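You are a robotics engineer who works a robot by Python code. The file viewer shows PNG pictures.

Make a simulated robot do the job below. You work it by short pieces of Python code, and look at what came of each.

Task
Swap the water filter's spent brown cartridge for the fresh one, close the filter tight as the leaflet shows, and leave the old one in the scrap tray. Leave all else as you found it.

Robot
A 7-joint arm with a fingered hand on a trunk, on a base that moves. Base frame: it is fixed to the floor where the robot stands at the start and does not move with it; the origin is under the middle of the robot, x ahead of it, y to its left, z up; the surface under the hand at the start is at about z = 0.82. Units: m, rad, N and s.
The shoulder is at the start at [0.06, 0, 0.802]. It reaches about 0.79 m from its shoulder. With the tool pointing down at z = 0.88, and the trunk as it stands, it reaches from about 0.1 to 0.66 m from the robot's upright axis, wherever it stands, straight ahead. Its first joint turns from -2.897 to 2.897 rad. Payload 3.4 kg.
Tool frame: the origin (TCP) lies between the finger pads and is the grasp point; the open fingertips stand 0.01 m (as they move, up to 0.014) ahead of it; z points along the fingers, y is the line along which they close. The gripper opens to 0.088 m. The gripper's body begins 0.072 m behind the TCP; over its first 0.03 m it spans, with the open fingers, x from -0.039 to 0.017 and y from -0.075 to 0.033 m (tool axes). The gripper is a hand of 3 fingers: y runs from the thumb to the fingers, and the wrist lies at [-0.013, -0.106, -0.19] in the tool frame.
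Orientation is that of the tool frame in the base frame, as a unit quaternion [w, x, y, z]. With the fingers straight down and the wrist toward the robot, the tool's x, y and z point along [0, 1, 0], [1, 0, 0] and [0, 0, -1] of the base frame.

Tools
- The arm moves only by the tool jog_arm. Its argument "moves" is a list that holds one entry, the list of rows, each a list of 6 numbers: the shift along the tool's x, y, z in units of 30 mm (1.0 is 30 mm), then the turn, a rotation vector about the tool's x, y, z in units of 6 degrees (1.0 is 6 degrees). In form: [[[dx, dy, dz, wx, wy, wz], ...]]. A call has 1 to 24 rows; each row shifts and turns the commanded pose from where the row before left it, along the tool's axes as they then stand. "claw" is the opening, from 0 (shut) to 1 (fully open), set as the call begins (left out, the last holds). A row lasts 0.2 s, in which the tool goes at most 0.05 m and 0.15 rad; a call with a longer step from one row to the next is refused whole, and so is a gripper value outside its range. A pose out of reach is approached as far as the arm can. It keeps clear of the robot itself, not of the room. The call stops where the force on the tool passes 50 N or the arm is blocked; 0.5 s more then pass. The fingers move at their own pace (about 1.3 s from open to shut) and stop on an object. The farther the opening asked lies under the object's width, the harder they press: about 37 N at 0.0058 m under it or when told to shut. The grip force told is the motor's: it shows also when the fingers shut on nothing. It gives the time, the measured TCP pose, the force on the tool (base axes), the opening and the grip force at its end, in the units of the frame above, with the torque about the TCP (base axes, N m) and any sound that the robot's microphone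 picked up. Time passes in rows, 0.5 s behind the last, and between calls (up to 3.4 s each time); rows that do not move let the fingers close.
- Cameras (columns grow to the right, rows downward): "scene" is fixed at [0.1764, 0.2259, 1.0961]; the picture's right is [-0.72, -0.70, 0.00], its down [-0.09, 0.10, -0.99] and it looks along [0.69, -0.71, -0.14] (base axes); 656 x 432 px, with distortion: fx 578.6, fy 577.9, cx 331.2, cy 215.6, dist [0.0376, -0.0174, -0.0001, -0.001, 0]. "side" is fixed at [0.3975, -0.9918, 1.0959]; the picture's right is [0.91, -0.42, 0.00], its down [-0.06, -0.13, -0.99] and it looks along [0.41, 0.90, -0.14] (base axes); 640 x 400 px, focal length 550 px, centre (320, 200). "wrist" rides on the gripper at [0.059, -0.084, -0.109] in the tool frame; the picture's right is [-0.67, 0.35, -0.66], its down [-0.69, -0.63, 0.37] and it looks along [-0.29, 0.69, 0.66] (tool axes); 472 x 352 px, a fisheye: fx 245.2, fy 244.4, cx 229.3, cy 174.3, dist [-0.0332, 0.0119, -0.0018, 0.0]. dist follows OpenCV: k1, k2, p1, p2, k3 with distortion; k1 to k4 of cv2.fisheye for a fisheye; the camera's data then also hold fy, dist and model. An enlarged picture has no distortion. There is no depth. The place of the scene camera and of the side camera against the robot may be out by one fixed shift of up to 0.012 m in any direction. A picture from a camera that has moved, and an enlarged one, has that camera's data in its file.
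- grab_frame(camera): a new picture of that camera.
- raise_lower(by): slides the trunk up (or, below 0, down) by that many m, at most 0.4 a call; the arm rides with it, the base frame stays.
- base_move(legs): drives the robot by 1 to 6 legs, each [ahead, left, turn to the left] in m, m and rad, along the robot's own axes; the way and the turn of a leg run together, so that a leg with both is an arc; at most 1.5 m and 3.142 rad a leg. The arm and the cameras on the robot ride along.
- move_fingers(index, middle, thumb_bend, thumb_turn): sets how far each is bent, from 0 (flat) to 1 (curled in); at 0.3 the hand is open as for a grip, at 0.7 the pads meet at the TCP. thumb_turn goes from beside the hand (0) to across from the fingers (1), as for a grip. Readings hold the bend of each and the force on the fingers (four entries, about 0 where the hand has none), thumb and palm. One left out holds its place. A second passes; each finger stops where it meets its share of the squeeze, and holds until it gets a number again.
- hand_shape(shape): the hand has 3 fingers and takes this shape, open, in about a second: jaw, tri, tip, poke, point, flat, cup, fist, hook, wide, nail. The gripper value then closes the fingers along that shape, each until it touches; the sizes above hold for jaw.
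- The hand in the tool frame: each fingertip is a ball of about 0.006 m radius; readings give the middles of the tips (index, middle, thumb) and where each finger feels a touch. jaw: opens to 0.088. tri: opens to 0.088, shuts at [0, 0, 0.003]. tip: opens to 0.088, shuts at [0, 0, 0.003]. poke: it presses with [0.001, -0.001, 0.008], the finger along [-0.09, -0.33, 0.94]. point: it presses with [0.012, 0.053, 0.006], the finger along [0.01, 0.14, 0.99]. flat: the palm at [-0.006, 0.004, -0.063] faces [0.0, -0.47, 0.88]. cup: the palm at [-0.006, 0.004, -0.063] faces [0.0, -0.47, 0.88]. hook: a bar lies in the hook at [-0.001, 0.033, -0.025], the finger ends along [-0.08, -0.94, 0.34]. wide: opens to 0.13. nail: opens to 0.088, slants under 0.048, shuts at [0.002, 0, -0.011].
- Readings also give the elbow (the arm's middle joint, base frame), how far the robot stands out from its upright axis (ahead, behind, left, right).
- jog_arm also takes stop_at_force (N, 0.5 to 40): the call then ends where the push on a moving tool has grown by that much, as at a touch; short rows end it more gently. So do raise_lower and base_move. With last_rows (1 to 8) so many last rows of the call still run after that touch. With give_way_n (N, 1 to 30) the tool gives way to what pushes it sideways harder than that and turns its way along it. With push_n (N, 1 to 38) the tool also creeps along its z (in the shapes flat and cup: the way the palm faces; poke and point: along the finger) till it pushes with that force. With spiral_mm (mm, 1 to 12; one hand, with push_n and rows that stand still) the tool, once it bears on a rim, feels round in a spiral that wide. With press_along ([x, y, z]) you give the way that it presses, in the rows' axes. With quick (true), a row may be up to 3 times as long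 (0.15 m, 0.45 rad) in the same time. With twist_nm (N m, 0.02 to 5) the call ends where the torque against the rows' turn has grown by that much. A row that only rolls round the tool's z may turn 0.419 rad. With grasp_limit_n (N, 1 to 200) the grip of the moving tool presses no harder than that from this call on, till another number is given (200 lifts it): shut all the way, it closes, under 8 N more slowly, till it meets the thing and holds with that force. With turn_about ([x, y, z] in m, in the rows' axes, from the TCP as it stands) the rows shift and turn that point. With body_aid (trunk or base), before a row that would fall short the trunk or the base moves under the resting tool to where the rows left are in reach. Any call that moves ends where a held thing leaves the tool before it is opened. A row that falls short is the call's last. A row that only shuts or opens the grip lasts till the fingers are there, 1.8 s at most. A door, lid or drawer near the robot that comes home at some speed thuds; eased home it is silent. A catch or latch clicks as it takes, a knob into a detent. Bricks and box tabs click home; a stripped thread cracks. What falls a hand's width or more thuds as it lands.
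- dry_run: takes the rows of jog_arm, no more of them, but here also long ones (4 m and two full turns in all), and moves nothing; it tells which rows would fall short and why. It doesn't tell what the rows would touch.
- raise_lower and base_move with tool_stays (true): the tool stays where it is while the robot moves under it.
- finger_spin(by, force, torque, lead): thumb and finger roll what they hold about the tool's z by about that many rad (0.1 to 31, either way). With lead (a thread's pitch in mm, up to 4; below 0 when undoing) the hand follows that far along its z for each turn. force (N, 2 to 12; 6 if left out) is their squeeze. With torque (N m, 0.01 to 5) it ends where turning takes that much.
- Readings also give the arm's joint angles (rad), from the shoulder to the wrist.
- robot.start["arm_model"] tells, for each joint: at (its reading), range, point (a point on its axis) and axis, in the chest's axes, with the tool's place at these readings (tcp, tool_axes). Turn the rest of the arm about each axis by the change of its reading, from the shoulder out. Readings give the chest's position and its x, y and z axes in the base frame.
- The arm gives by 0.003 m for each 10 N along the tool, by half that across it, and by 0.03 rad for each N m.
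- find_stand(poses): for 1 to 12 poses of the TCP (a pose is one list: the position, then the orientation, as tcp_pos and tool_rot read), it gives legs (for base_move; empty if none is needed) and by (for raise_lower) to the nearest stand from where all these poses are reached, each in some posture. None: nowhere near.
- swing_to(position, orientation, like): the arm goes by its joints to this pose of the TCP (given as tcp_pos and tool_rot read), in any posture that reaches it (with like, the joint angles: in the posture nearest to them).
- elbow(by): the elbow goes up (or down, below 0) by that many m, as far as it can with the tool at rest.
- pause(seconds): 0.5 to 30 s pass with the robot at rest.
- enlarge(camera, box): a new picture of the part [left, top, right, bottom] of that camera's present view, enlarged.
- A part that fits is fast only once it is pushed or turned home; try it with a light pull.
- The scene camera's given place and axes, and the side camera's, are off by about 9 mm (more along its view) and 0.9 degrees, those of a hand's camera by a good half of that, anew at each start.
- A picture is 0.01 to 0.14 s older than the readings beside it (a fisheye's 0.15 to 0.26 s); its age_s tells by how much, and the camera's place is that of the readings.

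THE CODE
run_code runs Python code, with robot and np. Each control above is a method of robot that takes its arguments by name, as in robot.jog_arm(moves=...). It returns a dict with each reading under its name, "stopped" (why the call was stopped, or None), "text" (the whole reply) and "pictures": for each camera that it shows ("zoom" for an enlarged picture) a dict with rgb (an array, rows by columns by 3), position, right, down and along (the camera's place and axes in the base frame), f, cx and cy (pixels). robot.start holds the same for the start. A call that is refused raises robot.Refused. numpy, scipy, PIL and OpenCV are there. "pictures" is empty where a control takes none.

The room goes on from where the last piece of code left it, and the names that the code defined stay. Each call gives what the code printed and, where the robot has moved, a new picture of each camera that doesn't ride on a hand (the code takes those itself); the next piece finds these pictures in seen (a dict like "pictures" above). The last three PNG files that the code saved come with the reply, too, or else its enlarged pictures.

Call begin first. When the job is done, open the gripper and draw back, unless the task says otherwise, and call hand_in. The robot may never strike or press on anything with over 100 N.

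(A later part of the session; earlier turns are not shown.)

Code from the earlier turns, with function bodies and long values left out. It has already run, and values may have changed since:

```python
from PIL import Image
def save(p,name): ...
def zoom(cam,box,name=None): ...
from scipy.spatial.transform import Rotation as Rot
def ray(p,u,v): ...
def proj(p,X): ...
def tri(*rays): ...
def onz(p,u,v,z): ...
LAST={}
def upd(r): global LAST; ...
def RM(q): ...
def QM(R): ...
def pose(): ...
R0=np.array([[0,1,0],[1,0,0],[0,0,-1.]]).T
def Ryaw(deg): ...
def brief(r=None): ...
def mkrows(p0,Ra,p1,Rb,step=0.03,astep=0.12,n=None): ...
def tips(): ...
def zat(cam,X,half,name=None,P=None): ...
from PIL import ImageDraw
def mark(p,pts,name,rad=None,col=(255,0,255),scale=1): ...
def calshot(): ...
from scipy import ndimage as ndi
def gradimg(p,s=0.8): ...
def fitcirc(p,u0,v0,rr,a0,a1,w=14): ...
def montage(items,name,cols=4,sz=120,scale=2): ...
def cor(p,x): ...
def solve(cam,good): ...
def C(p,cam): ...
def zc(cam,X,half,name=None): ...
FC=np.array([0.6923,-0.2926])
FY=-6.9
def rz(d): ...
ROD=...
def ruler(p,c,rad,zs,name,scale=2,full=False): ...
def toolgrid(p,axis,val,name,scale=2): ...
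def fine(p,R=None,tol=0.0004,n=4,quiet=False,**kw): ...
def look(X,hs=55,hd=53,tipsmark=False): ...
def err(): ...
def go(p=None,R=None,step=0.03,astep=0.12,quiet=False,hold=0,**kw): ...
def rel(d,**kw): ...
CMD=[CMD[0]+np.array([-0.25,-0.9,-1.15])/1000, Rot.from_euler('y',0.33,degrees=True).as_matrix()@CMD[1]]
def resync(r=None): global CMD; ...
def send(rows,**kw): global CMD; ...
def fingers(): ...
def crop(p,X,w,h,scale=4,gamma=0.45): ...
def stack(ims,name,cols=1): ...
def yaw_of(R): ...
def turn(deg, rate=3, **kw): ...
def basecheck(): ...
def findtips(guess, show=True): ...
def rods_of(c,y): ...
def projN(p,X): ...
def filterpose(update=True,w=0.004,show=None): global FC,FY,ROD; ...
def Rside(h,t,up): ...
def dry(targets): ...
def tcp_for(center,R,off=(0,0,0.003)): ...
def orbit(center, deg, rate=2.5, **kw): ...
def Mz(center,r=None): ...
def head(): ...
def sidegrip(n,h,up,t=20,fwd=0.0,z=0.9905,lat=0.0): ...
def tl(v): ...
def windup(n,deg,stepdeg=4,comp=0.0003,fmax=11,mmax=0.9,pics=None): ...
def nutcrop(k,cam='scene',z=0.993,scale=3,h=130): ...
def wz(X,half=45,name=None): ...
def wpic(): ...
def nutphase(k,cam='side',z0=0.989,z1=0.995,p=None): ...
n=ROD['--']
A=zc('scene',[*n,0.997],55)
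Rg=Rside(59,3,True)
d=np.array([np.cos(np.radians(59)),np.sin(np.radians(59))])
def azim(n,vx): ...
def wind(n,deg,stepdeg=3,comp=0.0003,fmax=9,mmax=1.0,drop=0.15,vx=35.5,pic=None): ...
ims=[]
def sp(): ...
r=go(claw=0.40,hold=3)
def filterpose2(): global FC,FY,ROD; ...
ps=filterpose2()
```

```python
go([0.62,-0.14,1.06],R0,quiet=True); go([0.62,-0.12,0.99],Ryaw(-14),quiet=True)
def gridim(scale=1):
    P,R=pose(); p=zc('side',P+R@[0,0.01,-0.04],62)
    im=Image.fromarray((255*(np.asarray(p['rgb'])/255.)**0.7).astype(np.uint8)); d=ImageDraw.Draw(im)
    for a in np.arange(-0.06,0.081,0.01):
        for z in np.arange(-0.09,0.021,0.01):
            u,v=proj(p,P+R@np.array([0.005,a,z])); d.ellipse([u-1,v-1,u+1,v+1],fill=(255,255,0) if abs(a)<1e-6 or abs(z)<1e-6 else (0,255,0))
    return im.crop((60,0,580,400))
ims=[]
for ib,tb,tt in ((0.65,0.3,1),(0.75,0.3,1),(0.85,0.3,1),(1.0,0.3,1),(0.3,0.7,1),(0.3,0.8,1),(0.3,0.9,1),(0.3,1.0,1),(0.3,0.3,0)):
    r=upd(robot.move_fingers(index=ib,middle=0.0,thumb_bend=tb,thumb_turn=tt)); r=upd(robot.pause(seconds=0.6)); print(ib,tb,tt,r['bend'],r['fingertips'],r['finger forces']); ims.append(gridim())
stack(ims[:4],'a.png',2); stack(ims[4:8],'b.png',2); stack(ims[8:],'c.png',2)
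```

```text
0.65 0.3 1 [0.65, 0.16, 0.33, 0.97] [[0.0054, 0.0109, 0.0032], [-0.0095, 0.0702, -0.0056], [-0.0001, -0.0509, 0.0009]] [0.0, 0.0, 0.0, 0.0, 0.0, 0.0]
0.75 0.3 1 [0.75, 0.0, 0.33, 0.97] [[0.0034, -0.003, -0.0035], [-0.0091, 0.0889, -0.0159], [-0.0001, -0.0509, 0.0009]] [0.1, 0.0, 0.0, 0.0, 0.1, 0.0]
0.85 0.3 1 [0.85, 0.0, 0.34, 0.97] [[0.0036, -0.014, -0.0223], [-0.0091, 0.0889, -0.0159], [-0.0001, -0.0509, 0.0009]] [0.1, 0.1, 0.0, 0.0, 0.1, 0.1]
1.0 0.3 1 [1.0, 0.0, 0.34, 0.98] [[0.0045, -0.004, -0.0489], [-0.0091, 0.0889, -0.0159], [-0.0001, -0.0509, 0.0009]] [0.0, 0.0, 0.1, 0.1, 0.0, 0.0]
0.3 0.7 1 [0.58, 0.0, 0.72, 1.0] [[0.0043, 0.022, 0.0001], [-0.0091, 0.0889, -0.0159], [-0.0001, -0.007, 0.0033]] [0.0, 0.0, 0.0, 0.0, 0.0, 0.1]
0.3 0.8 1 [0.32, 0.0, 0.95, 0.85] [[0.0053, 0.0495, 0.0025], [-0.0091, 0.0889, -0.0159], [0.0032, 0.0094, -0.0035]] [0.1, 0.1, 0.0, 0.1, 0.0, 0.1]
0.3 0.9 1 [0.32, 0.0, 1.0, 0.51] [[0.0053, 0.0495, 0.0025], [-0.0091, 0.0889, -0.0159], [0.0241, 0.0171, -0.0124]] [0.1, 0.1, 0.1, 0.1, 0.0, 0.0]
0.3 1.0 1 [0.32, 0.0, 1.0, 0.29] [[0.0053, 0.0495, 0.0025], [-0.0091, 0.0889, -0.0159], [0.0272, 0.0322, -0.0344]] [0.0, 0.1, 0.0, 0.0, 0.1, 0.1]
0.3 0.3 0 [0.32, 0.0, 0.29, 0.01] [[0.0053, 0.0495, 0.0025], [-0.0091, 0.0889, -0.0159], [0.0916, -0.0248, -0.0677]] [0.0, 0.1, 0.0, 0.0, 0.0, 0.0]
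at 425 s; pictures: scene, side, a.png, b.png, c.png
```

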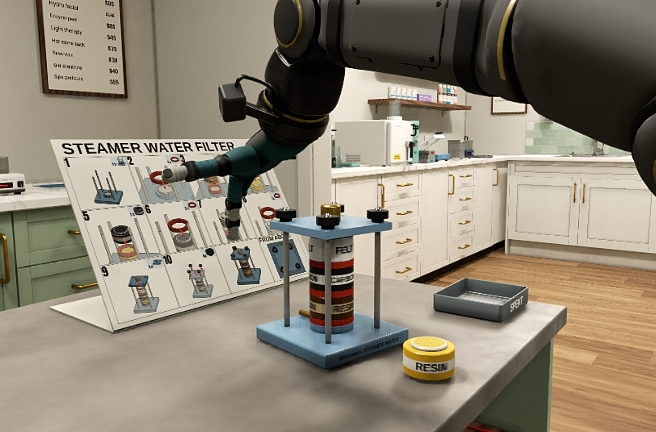

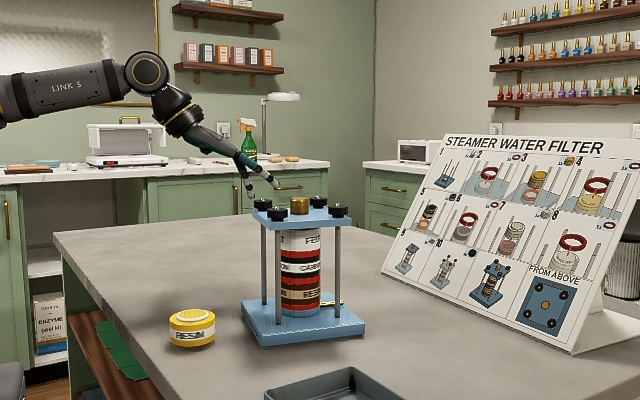

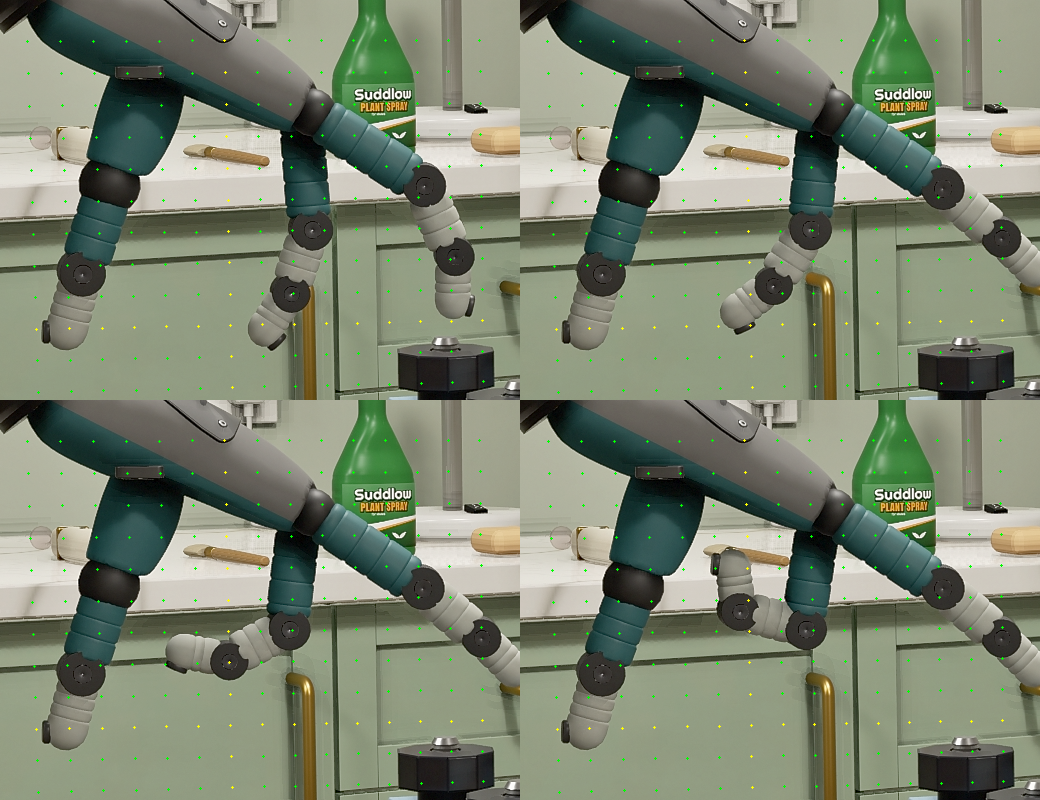

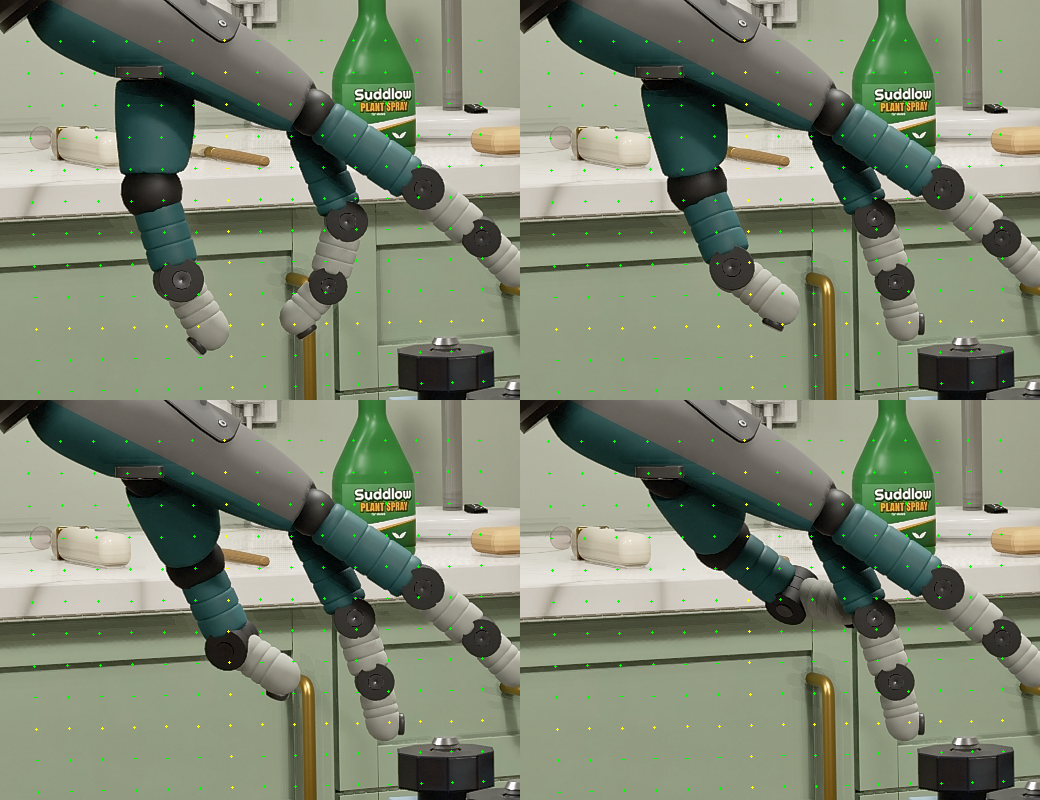

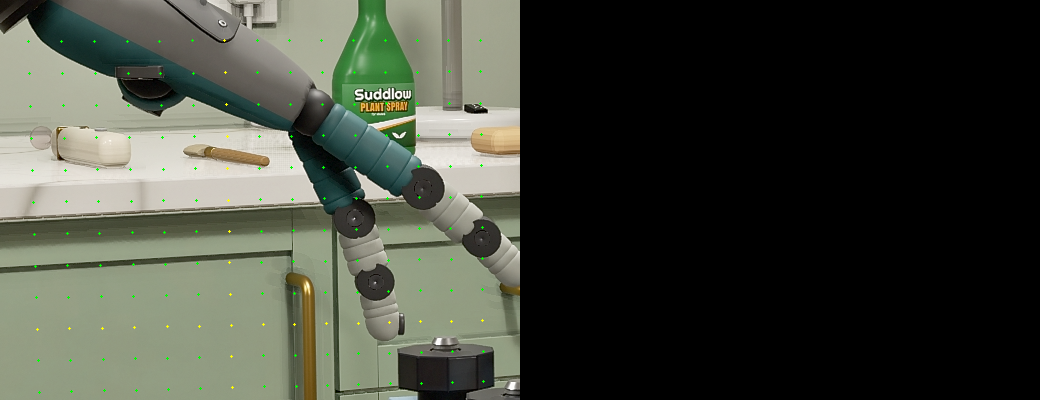

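```python
r=upd(robot.move_fingers(index=0.84,middle=1.0,thumb_bend=0.25,thumb_turn=1)); r=upd(robot.pause(seconds=1.5)); print(r['bend'],r['fingertips'])
n=ROD['-+']
NP=np.array([0.008,-0.002,-0.050])
go([0.62,-0.14,1.07],R0,quiet=True)
Rg=Rside(-108,10,False)
dry([(tcp_for([*n,1.06],Rg,NP),Rg),(tcp_for([*n,0.992],Rg,NP),Rg),(tcp_for([*n,0.992],Rside(-68,10,False),NP),Rside(-68,10,False))])
go(tcp_for([*n,1.06],Rg,NP),Rg,astep=0.1); print(LAST['joint angles'],LAST['elbow'])
go(tcp_for([*n,1.018],Rg,NP),Rg,step=0.01,stop_at_force=4)
A=zc('scene',[*n,1.0],80,'a.png'); B=zc('side',[*n,1.0],62); mark(B,list(tips())+[pose()[0]+pose()[1]@NP],'b.png',scale=2); W=wz([*n,1.0],90,'c.png')
```

```text
[0.84, 0.99, 0.33, 0.98] [[0.0046, -0.0137, -0.02], [-0.0082, -0.0072, -0.048], [0.0, -0.054, -0.0002]]
9 every row is in reach
fingertips at the last pose, as now bent (base frame): [[0.65, -0.282, 0.99], [0.647, -0.256, 1.007], [0.619, -0.316, 0.991]]
t 433.0 p [ 0.6344 -0.2987  1.0592] rot [-79.1  12.5 -15. ] F [-0.3, -0.8, 0.1] M [0.01, 0.0, -0.02] gap 0.0303 gf 0.0 stop None
    err [-0.17 -0.    0.    0.14 -0.05 -0.01]
[-1.271, 1.203, -1.85, 1.466, 0.019, 1.016, -0.346] [0.2997, -0.0322, 1.0021]
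t 435.2 p [ 0.6347 -0.2985  1.0162] rot [-79.4  12.4 -15. ] F [0.5, 0.7, 0.4] M [0.02, -0.05, -0.01] gap 0.0303 gf 0.0 stop None
    err [ 0.03  0.14 -0.71 -0.06 -0.06  0.03]
at 435 s; pictures: scene, side, a.png, b.png, c.png
```

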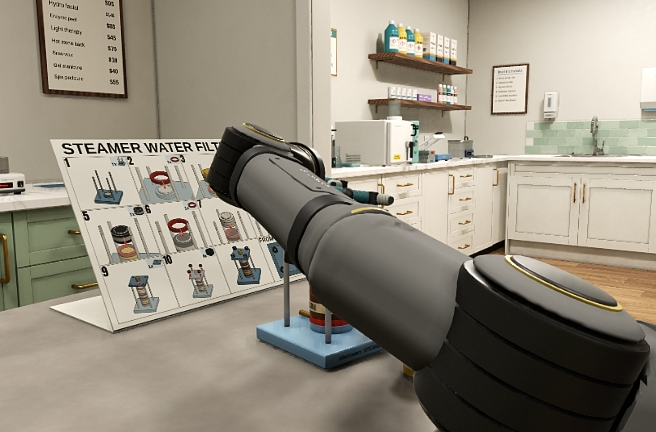

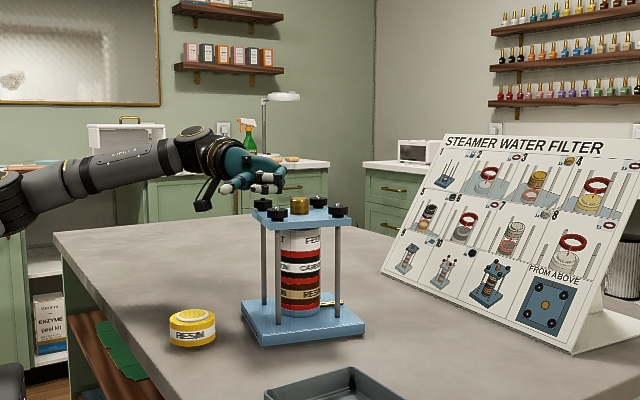

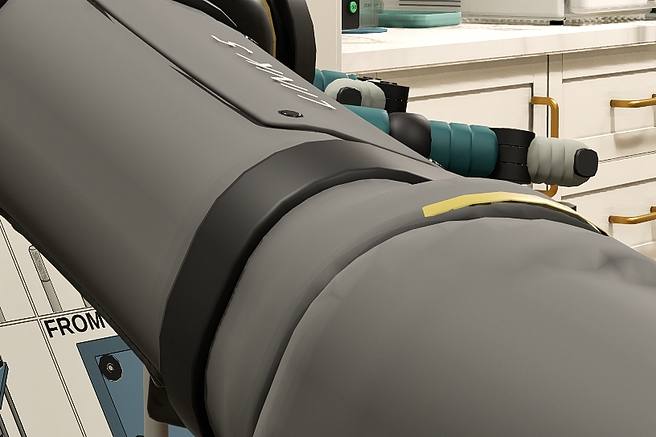

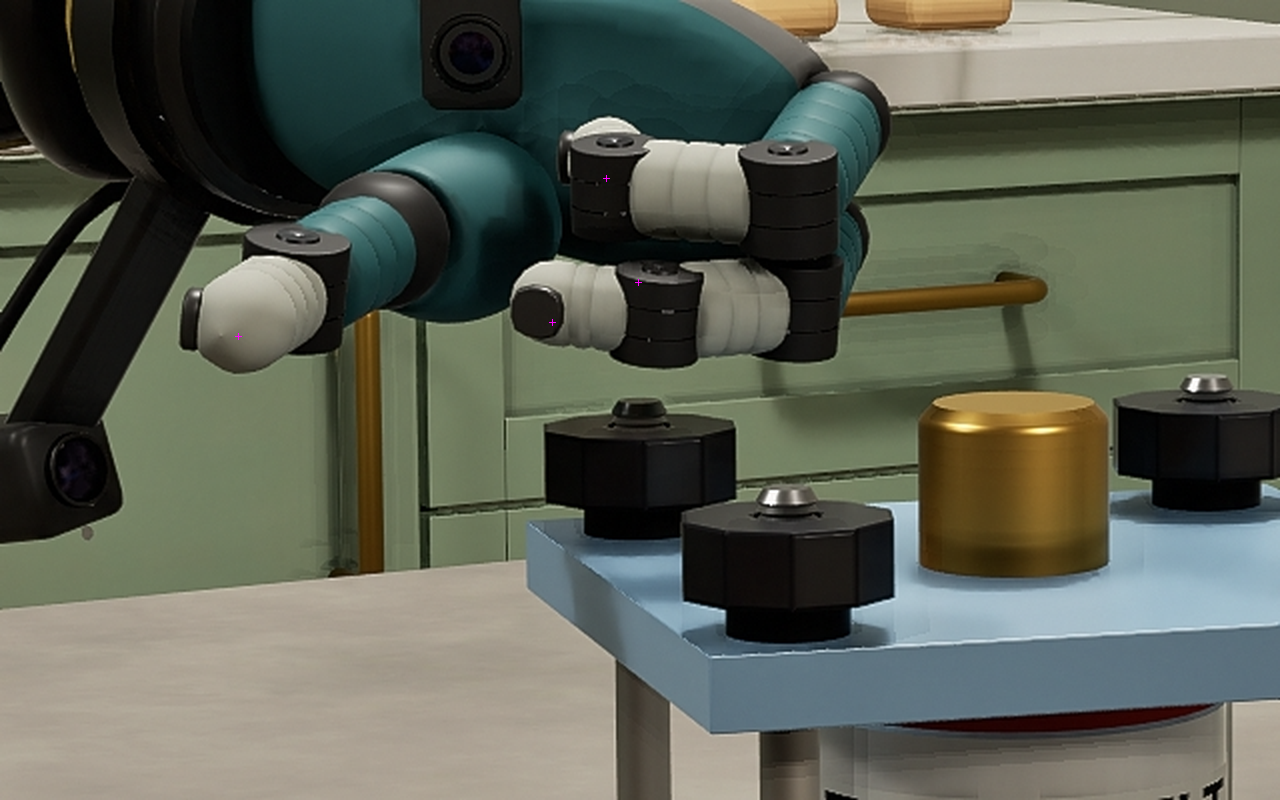

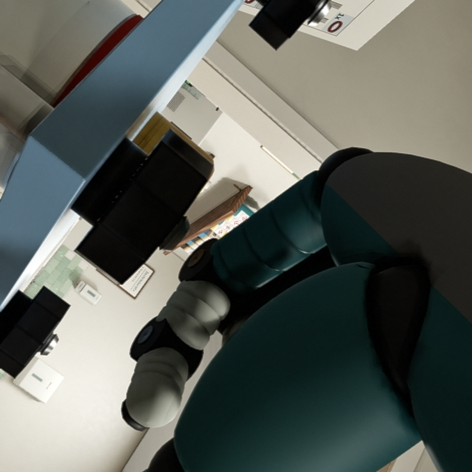

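```python
r=upd(robot.move_fingers(index=0.82,middle=0.82)); 
r=upd(robot.elbow(by=0.15)); print(LAST['joint angles'],LAST['elbow'],err())
NP=np.array([0.0045,-0.0025,-0.049]); Rg=Rside(-108,2,False)
go(tcp_for([*n,1.016],Rg,NP),Rg,step=0.01,astep=0.05); print(LAST['bend'],LAST['fingertips'])
r=go(tcp_for([*n,0.9905],Rg,NP),Rg,step=0.003,stop_at_force=3); fingers()
A=zc('scene',[*n,1.0],80,'a.png'); B=zc('side',[*n,1.0],62); mark(B,list(tips())+[pose()[0]+pose()[1]@NP],'b.png',scale=2); W=wz([*n,1.0],90,'c.png')
```

```text
[-0.986, 0.443, -0.761, 1.56, -1.171, 1.375, 0.391] [0.2919, -0.1538, 1.1236] [ 0.23 -0.36  0.39 -0.16 -0.03 -0.22]
t 439.4 p [ 0.6365 -0.2979  1.0189] rot [-86.9  14.  -14.5] F [0.1, 0.8, -0.4] M [0.05, 0.0, -0.02] gap 0.0301 gf 0.1 stop None
    err [ 0.69 -0.36  0.09  0.2  -0.01 -0.18]
[0.82, 0.82, 0.33, 0.99] [[0.0042, -0.0117, -0.0159], [-0.0086, -0.0102, -0.0178], [0.0, -0.054, -0.0002]]
t 441.9 p [ 0.636  -0.2982  0.9937] rot [-86.7  13.6 -14.6] F [-3.0, 1.5, 6.8] M [0.4, -0.25, 0.17] gap 0.0301 gf 0.0 stop None
    err [ 0.4  -0.77  0.41  0.48 -0.45 -0.08]
   ff [0.1, 0.1, 0.0, 0.0, 0.0, 0.0] tips [[0.0042, -0.0117, -0.0159], [-0.0086, -0.0102, -0.0178], [0.0, -0.054, -0.0002]] {}
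at 442 s; pictures: scene, side, a.png, b.png, c.png
```

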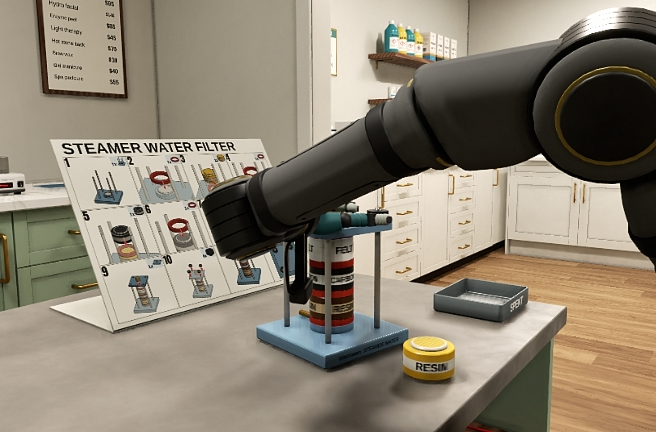

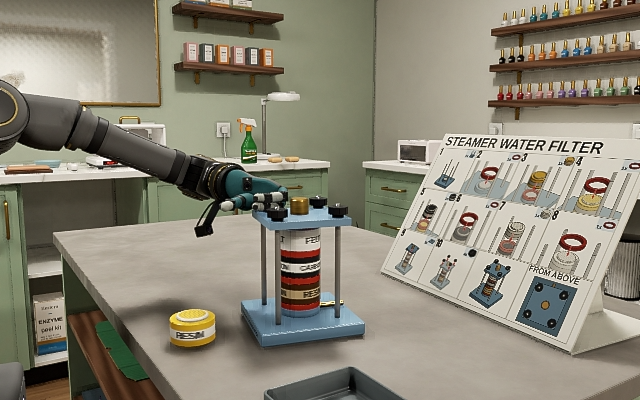

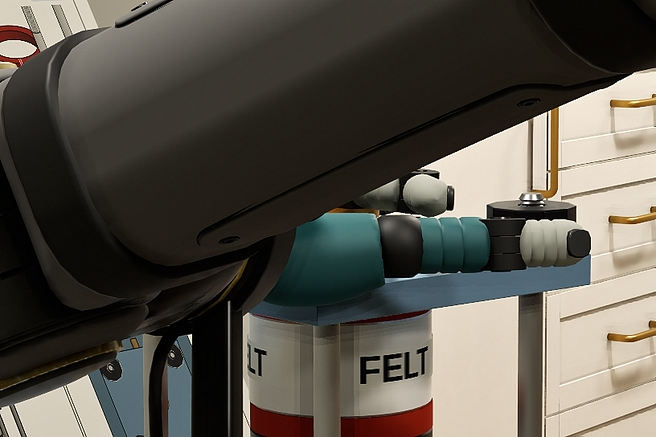

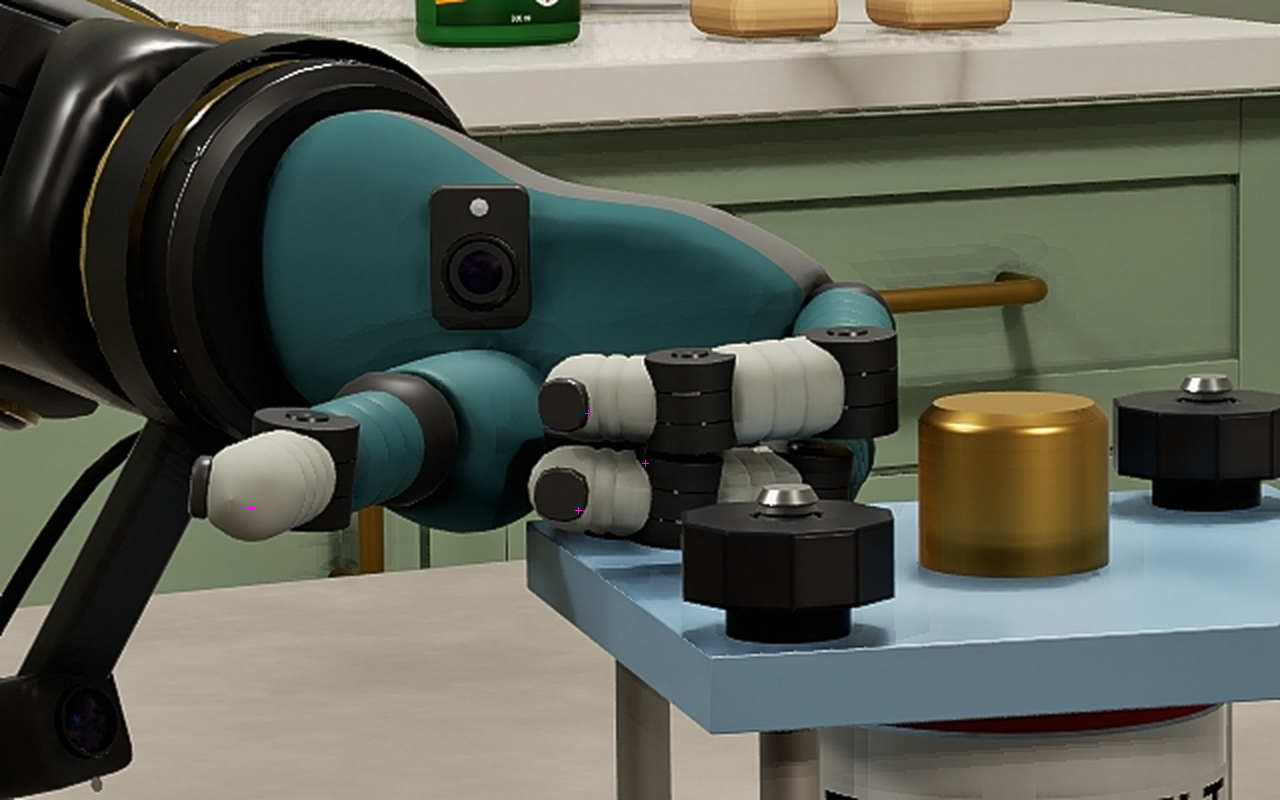

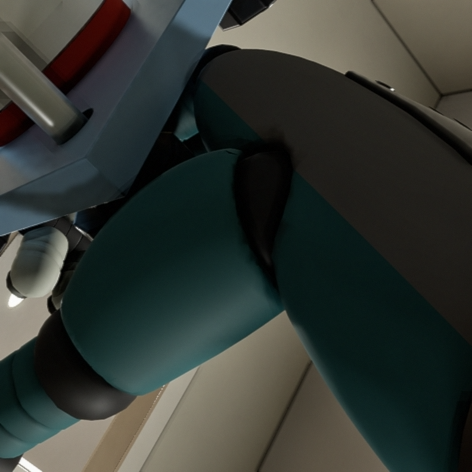

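```python
Rg=Rside(-108,5,False)
r=go(tcp_for([*n,0.9917],Rg,NP),Rg,step=0.002,astep=0.03,hold=2); print(r.get('mean force'))
def nut_in_tool(n,z=0.9905):
    p,R=CMD; return (R.T@(np.array([*n,z])-p)).round(4)
def contact_pt(r=None):
    r=r or LAST; R=RM(r['tool_rot']); F=R.T@np.array(r.get('mean force') or r['ft_force']); M=R.T@np.array(r['moment']); return F.round(1),M.round(2)
dz=CMD[1][:,2].copy(); dz[2]=0; dz/=np.linalg.norm(dz)
for i in range(9):
    r=go(CMD[0]+0.001*dz,CMD[1],hold=2,quiet=True); print(nut_in_tool(n),contact_pt(),r['finger forces'],r.get('touch'))
    if np.linalg.norm(r['mean force'])>2.0: break
```

```text
t 442.7 p [ 0.637  -0.2975  0.9921] rot [-84.2  13.2 -14.4] F [0.3, 0.3, 0.4] M [0.06, -0.02, -0.04] gap 0.0298 gf 0.0 stop None
    err [1.42 0.   0.19 0.05 0.02 0.22]
[0.11, 1.19, 1.99]
[ 0.0058 -0.0025 -0.0499] (array([-1.9,  0. , -1.3]), array([-0.02,  0.04,  0.05])) [0.1, 0.1, 0.1, 0.0, 0.0, 0.0] None
at 444 s; pictures: scene, side
```

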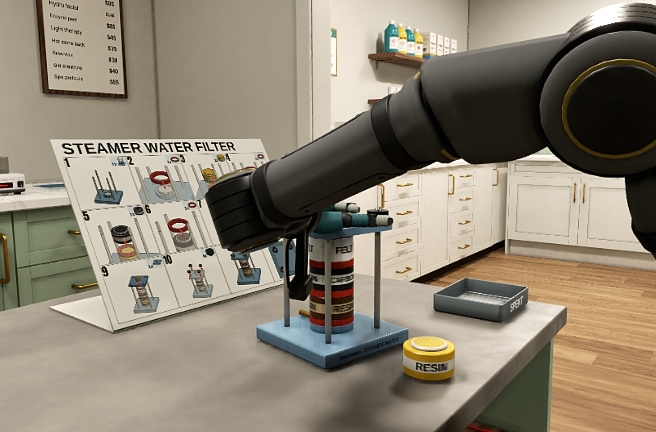

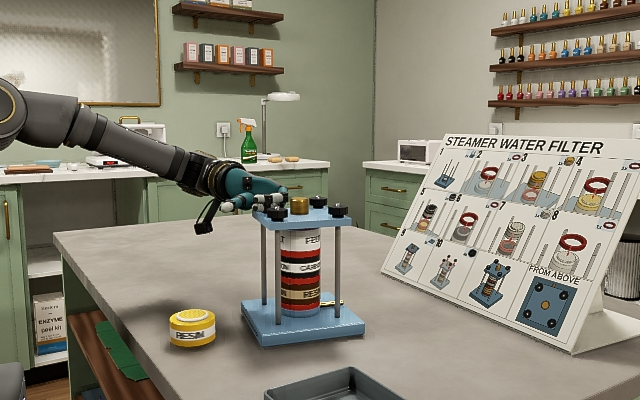

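```python
r=go(CMD[0]+[0,0,0.0012],CMD[1],hold=2,quiet=True); print(nut_in_tool(n),contact_pt())
for i in range(9):
    r=upd(robot.jog_arm(moves=[mkrows(CMD[0],CMD[1],CMD[0]+0.001*dz,CMD[1],n=1)+[[0]*6]*2])); CMD[0]=CMD[0]+0.001*dz
    print(nut_in_tool(n),contact_pt(),r['finger forces'],r.get('touch'))
    if np.linalg.norm(r['mean force'])>2.5: break
```

```text
[ 0.007  -0.0025 -0.0498] (array([-1.9, -0.6, -0.9]), array([-0.01,  0.04,  0.01]))
[ 0.0071 -0.0025 -0.0508] (array([ 0.1,  0.3, -0. ]), array([-0.02, -0.04,  0.  ])) [0.0, 0.1, 0.0, 0.1, 0.1, 0.1] None
[ 0.0072 -0.0025 -0.0518] (array([-0.3,  0.3, -0.5]), array([-0.02, -0.01, -0.03])) [0.0, 0.0, 0.0, 0.0, 0.1, 0.1] None
[ 0.0072 -0.0025 -0.0528] (array([-0.3, -0.1, -0.4]), array([-0.01,  0.02,  0.04])) [0.0, 0.0, 0.1, 0.0, 0.1, 0.0] None
[ 0.0073 -0.0025 -0.0538] (array([-0.2, -0.3, -0.6]), array([-0.  ,  0.03,  0.03])) [0.0, 0.1, 0.1, 0.0, 0.0, 0.0] None
[ 0.0074 -0.0025 -0.0548] (array([-0.6,  0.5, -1.1]), array([ 0.08, -0.06,  0.04])) [0.1, 0.0, 0.0, 0.0, 0.0, 0.0] None
[ 0.0075 -0.0025 -0.0558] (array([-0.5,  1.2, -1.5]), array([ 0.06, -0.  ,  0.03])) [0.1, 0.0, 0.0, 0.0, 0.1, 0.0] None
[ 0.0076 -0.0025 -0.0568] (array([-0.6,  0.9, -2. ]), array([ 0.06, -0.01,  0.02])) [0.0, 0.0, 0.0, 0.0, 0.0, 0.0] None
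[ 0.0077 -0.0025 -0.0578] (array([-0.4,  2.1, -2.2]), array([ 0.11,  0.02, -0.01])) [0.0, 0.0, 0.0, 0.0, 0.0, 0.1] None
at 451 s; pictures: scene, side
```

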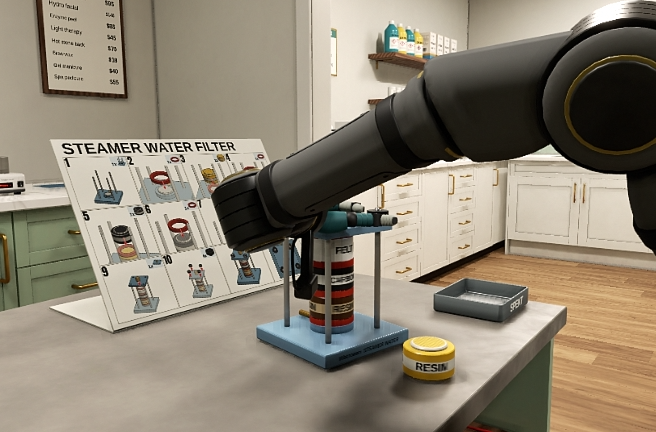

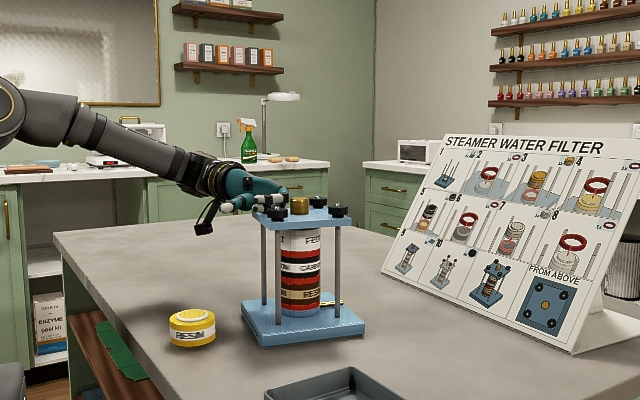

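```python
def place_nut(n,yz,R=None,dzv=0.0):
    R=CMD[1] if R is None else R
    # keep the height; put the nut axis at tool (y,z)
    p=CMD[0].copy(); p[2]+=dzv
    q=tcp_for([*n,0.9905],R,[nut_in_tool(n)[0],yz[0],yz[1]]); p[:2]=q[:2]
    return p
def raw(p,R=None,hold=2,n=1,**kw):
    R=CMD[1] if R is None else R
    r=upd(robot.jog_arm(moves=[mkrows(CMD[0],CMD[1],p,R,n=n)+[[0]*6]*hold],**kw))
    if r['stopped']: resync(); print(r['stopped'])
    else: CMD[0]=np.array(p,float); CMD[1]=R
    return r
r=raw(place_nut(n,(0.0,-0.053),dzv=-0.0005),n=2); print(nut_in_tool(n),contact_pt(),r['finger forces'],r.get('touch'))
for b in (0.88,1.0,1.0):
    r=upd(robot.move_fingers(index=b)); print(r['bend'],r['fingertips'][0],contact_pt(),r['finger forces'],r.get('touch'),r['finger_force'],r['tcp_pos'])
A=zc('scene',[*n,1.0],80,'a.png'); B=zc('side',[*n,1.0],62); mark(B,list(tips())+[[*n,0.992]],'b.png',scale=2); W=wz([*n,1.0],90,'c.png')
```

```text
[ 0.0068  0.     -0.0531] (array([-1.3,  3.8, -0. ]), array([ 0.25, -0.1 ,  0.15])) [0.0, 0.0, 0.0, 0.0, 0.1, 0.0] None
[0.88, 0.82, 0.34, 0.99] [0.0047, -0.0142, -0.0271] (array([-1. ,  0.5, -1.3]), array([-0.  , -0.05,  0.04])) [0.1, 0.0, 0.0, 0.0, 0.0, 0.0] None 0.0 [0.6305, -0.2998, 0.9921]
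[0.97, 0.82, 0.34, 0.99] [0.004, -0.0088, -0.0454] (array([-1.1, -2. , -1.5]), array([ 0.21, -0.67,  0.09])) [10.4, 0.0, 0.1, 0.0, 0.0, 0.0] [[0.0044, -0.008, -0.0449], None, None] 5.5 [0.6299, -0.3004, 0.9911]
[0.97, 0.82, 0.34, 0.99] [0.0036, -0.0082, -0.0449] (array([-1.5, -7.2,  0.7]), array([-0.03, -0.32, -0.  ])) [0.0, 0.0, 0.1, 0.0, 0.0, 0.1] None 0.0 [0.6287, -0.2995, 0.9935]
at 457 s; pictures: scene, side, a.png, b.png, c.png
```

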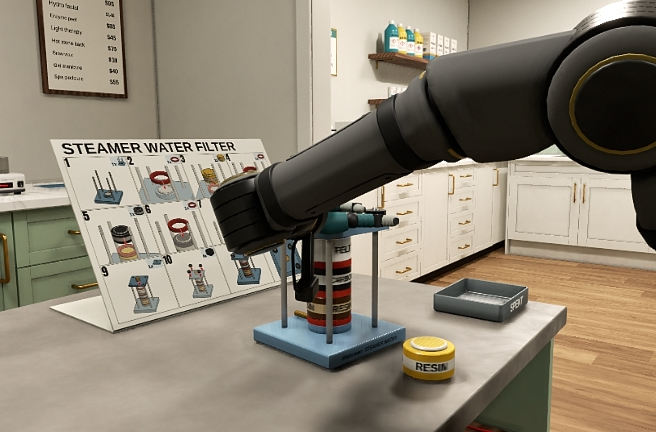

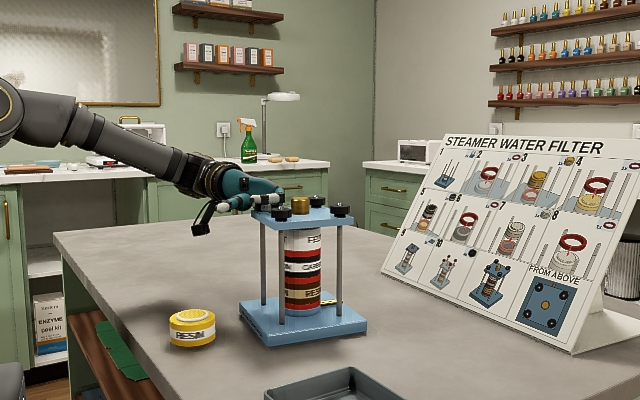

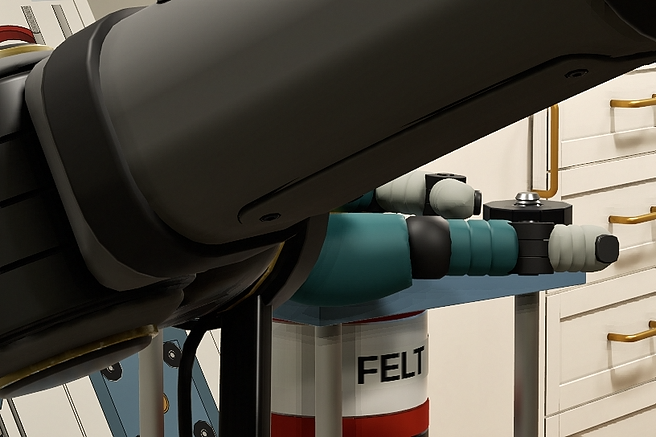

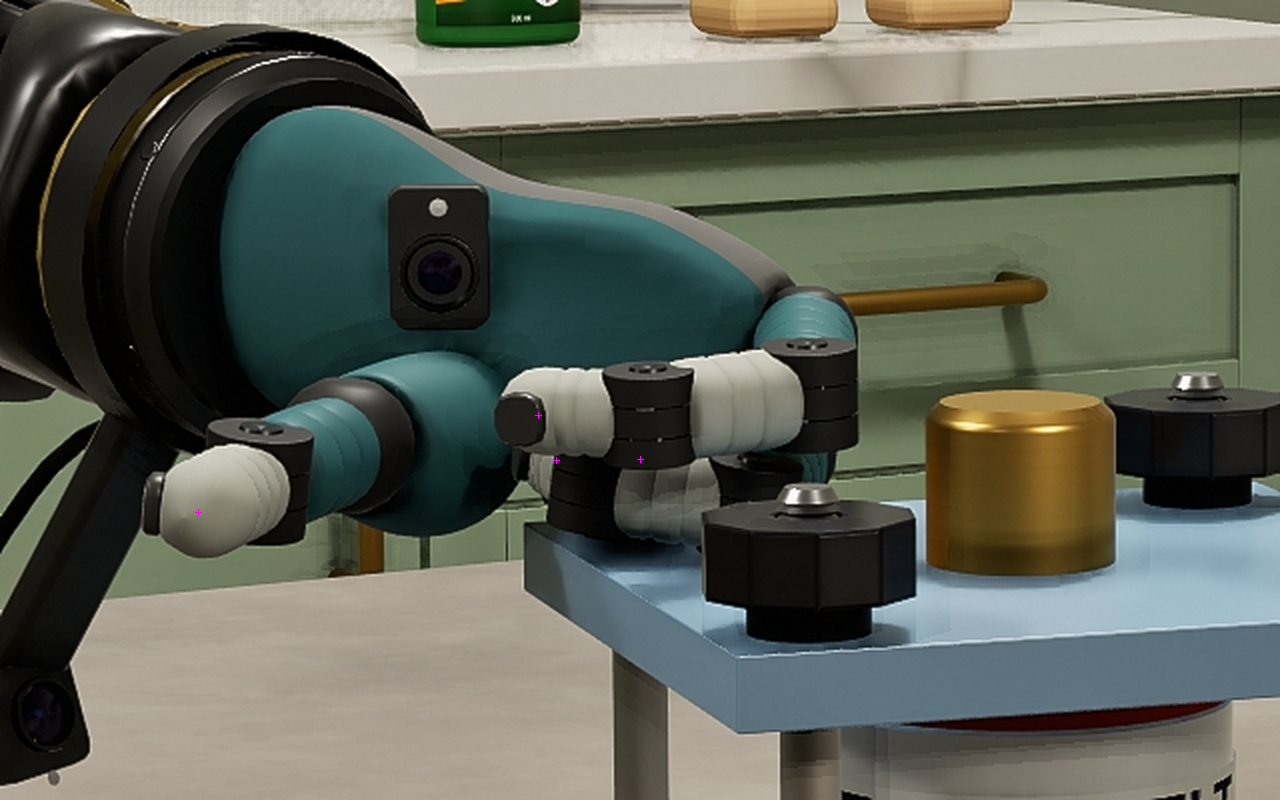

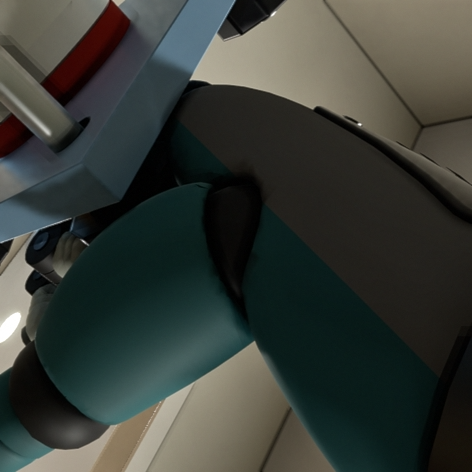

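```python
def filterpose(update=True,w=0.004,wa=2,cams=(0,1),quiet=False):
    global FC,FY,ROD
    ps=[zc('scene',[*FC,0.915],85),zc('side',[*FC,0.915],80)]
    G=[np.sqrt(np.sqrt((gradimg(p,1.0)[0]**2).sum(-1))) for p in ps]
    zs=np.linspace(0.87,0.96,30)
    def sc(x,y,a,rr=0.00384):
        s=0; R_=rods_of([x,y],a)
        for p,g,ks in zip(ps,G,(('++','-+','--'),('-+','--','+-'))):
            pts=[]
            for k in ks:
                v=R_[k]-p['position'][:2]; v/=np.linalg.norm(v); t=np.array([-v[1],v[0]])
                pts+=[R_[k]+rr*t,R_[k]-rr*t]
            X=np.column_stack([np.repeat(pts,len(zs),0),np.tile(zs,6)]); u,w_=projN(p,X)
            s+=6*ndi.map_coordinates(g,[w_,u],order=1).mean()
        return s
    best=max((sc(FC[0]+i,FC[1]+j,FY+a),FC[0]+i,FC[1]+j,FY+a) for i in np.arange(-w,w+1e-6,0.0005) for j in np.arange(-w,w+1e-6,0.0005) for a in np.arange(-wa,wa+.1,0.5))
    from scipy.optimize import minimize
    x0=np.array([best[1]*1000,best[2]*1000,best[3]])
    o=minimize(lambda x:-sc(x[0]/1000,x[1]/1000,x[2]),x0,method='Nelder-Mead',options=dict(initial_simplex=np.vstack([x0,x0+np.eye(3)*0.3])))
    c=o.x[:2]/1000
    if not quiet: print('filter',c,round(o.x[2],2),'score',round(-o.fun,2),'shift mm',((c-FC)*1000).round(2))
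    if update: FC=c; FY=o.x[2]; ROD=rods_of(FC,FY)
    return ps
ps=filterpose(w=0.005,wa=6); n=ROD['-+']; print(n)
def nut_meas(n):
    p,R=pose(); return (R.T@(np.array([*n,0.9905])-p)).round(4)
print(nut_in_tool(n),nut_meas(n))
def relax(k=3,comp=0.0005):
    for i in range(k):
        F=np.array(LAST.get('mean force') or LAST['ft_force'],float)
        if np.linalg.norm(F)<1.5 and i>0: break
        r=raw(CMD[0]+comp*F*[1,1,0.6]); print('  relax',contact_pt(),'Mz',round(Mz(n),2),nut_meas(n),r['finger forces'],r['bend'])
relax()
```

```text
filter [ 0.6878 -0.2932] 0.04 score 83.82 shift mm [1.74 2.69]
[ 0.6457 -0.2512]
[ 0.0066 -0.0021 -0.051 ] [ 0.0066  0.0013 -0.0508]
  relax (array([-0.7, -1.7,  3.6]), array([ 0.17, -0.34, -0.03])) Mz -0.33 [ 0.0062  0.002  -0.0535] [0.0, 0.1, 0.0, 0.1, 0.0, 0.0] [0.97, 0.82, 0.34, 0.99]
  relax (array([-1.1, -1.6,  2.8]), array([-0.26,  0.01, -0.09])) Mz -0.06 [ 0.007   0.0023 -0.0542] [0.0, 0.0, 0.0, 0.1, 0.0, 0.1] [0.97, 0.82, 0.34, 0.99]
  relax (array([-0.8, -1.2,  3.2]), array([ 0.13, -0.39, -0.04])) Mz -0.24 [ 0.0062  0.0028 -0.0567] [13.6, 0.0, 0.0, 0.0, 0.0, 0.1] [0.97, 0.82, 0.34, 0.99]
at 466 s; pictures: scene, side, 575_zoom.png, 576_zoom.png
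```

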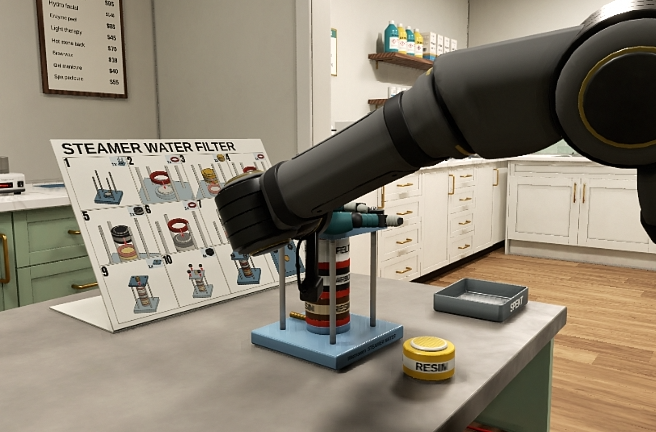

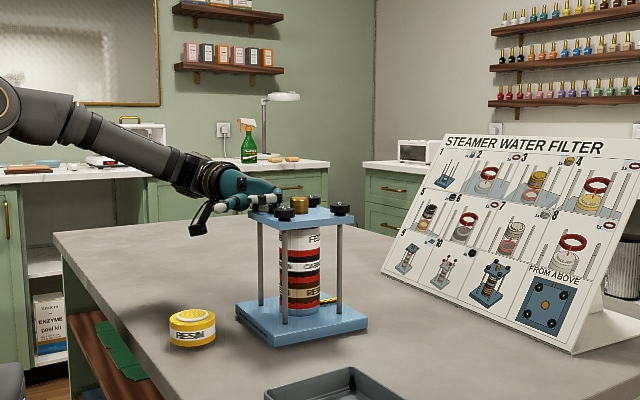

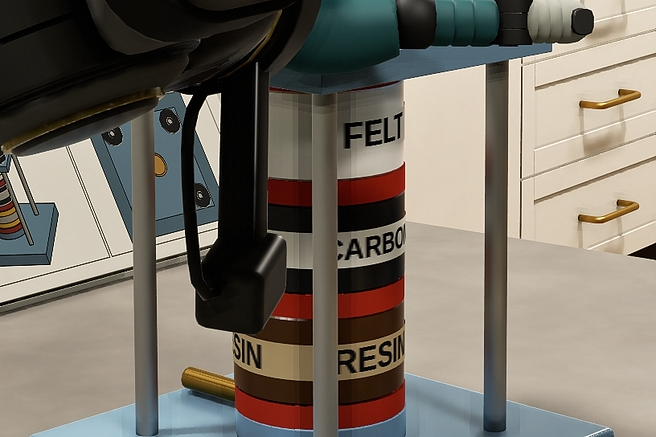

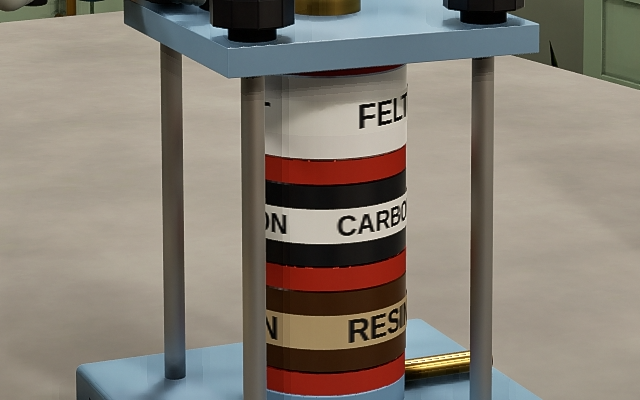

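```python
r=upd(robot.move_fingers(index=0.82)); print(r['bend'],contact_pt())
resync(); go(CMD[0]-0.002*dz+[0,0,0.035],CMD[1],step=0.008)
ps=filterpose(w=0.008,wa=16); print(ROD)
for k in ROD: print(k,nutphase(k,'side'))
stack([nutcrop(k,'side') for k in ('--','-+','+-','++')],'c.png',2)
```

```text
[0.82, 0.82, 0.34, 0.99] (array([-0.1, -0.6,  1. ]), array([ 0.  ,  0.02, -0.01]))
t 469.7 p [ 0.626  -0.3007  1.029 ] rot [-84.5  13.2 -14.2] F [0.6, 0.6, 0.8] M [-0.02, 0.01, 0.01] gap 0.03 gf 0.1 stop None
    err [-0.19 -0.09  0.18  0.    0.    0.  ]
filter [ 0.6872 -0.2902] 5.56 score 83.06 shift mm [-0.55  2.98]
{'--': array([ 0.6495, -0.3361]), '-+': array([ 0.6413, -0.2525]), '+-': array([ 0.7331, -0.328 ]), '++': array([ 0.7249, -0.2444])}
-- (np.float64(12.0), np.float64(3.15))
-+ (np.float64(14.0), np.float64(2.83))
+- (np.float64(10.0), np.float64(3.13))
++ (np.float64(11.5), np.float64(2.01))
at 470 s; pictures: scene, side, c.png
```

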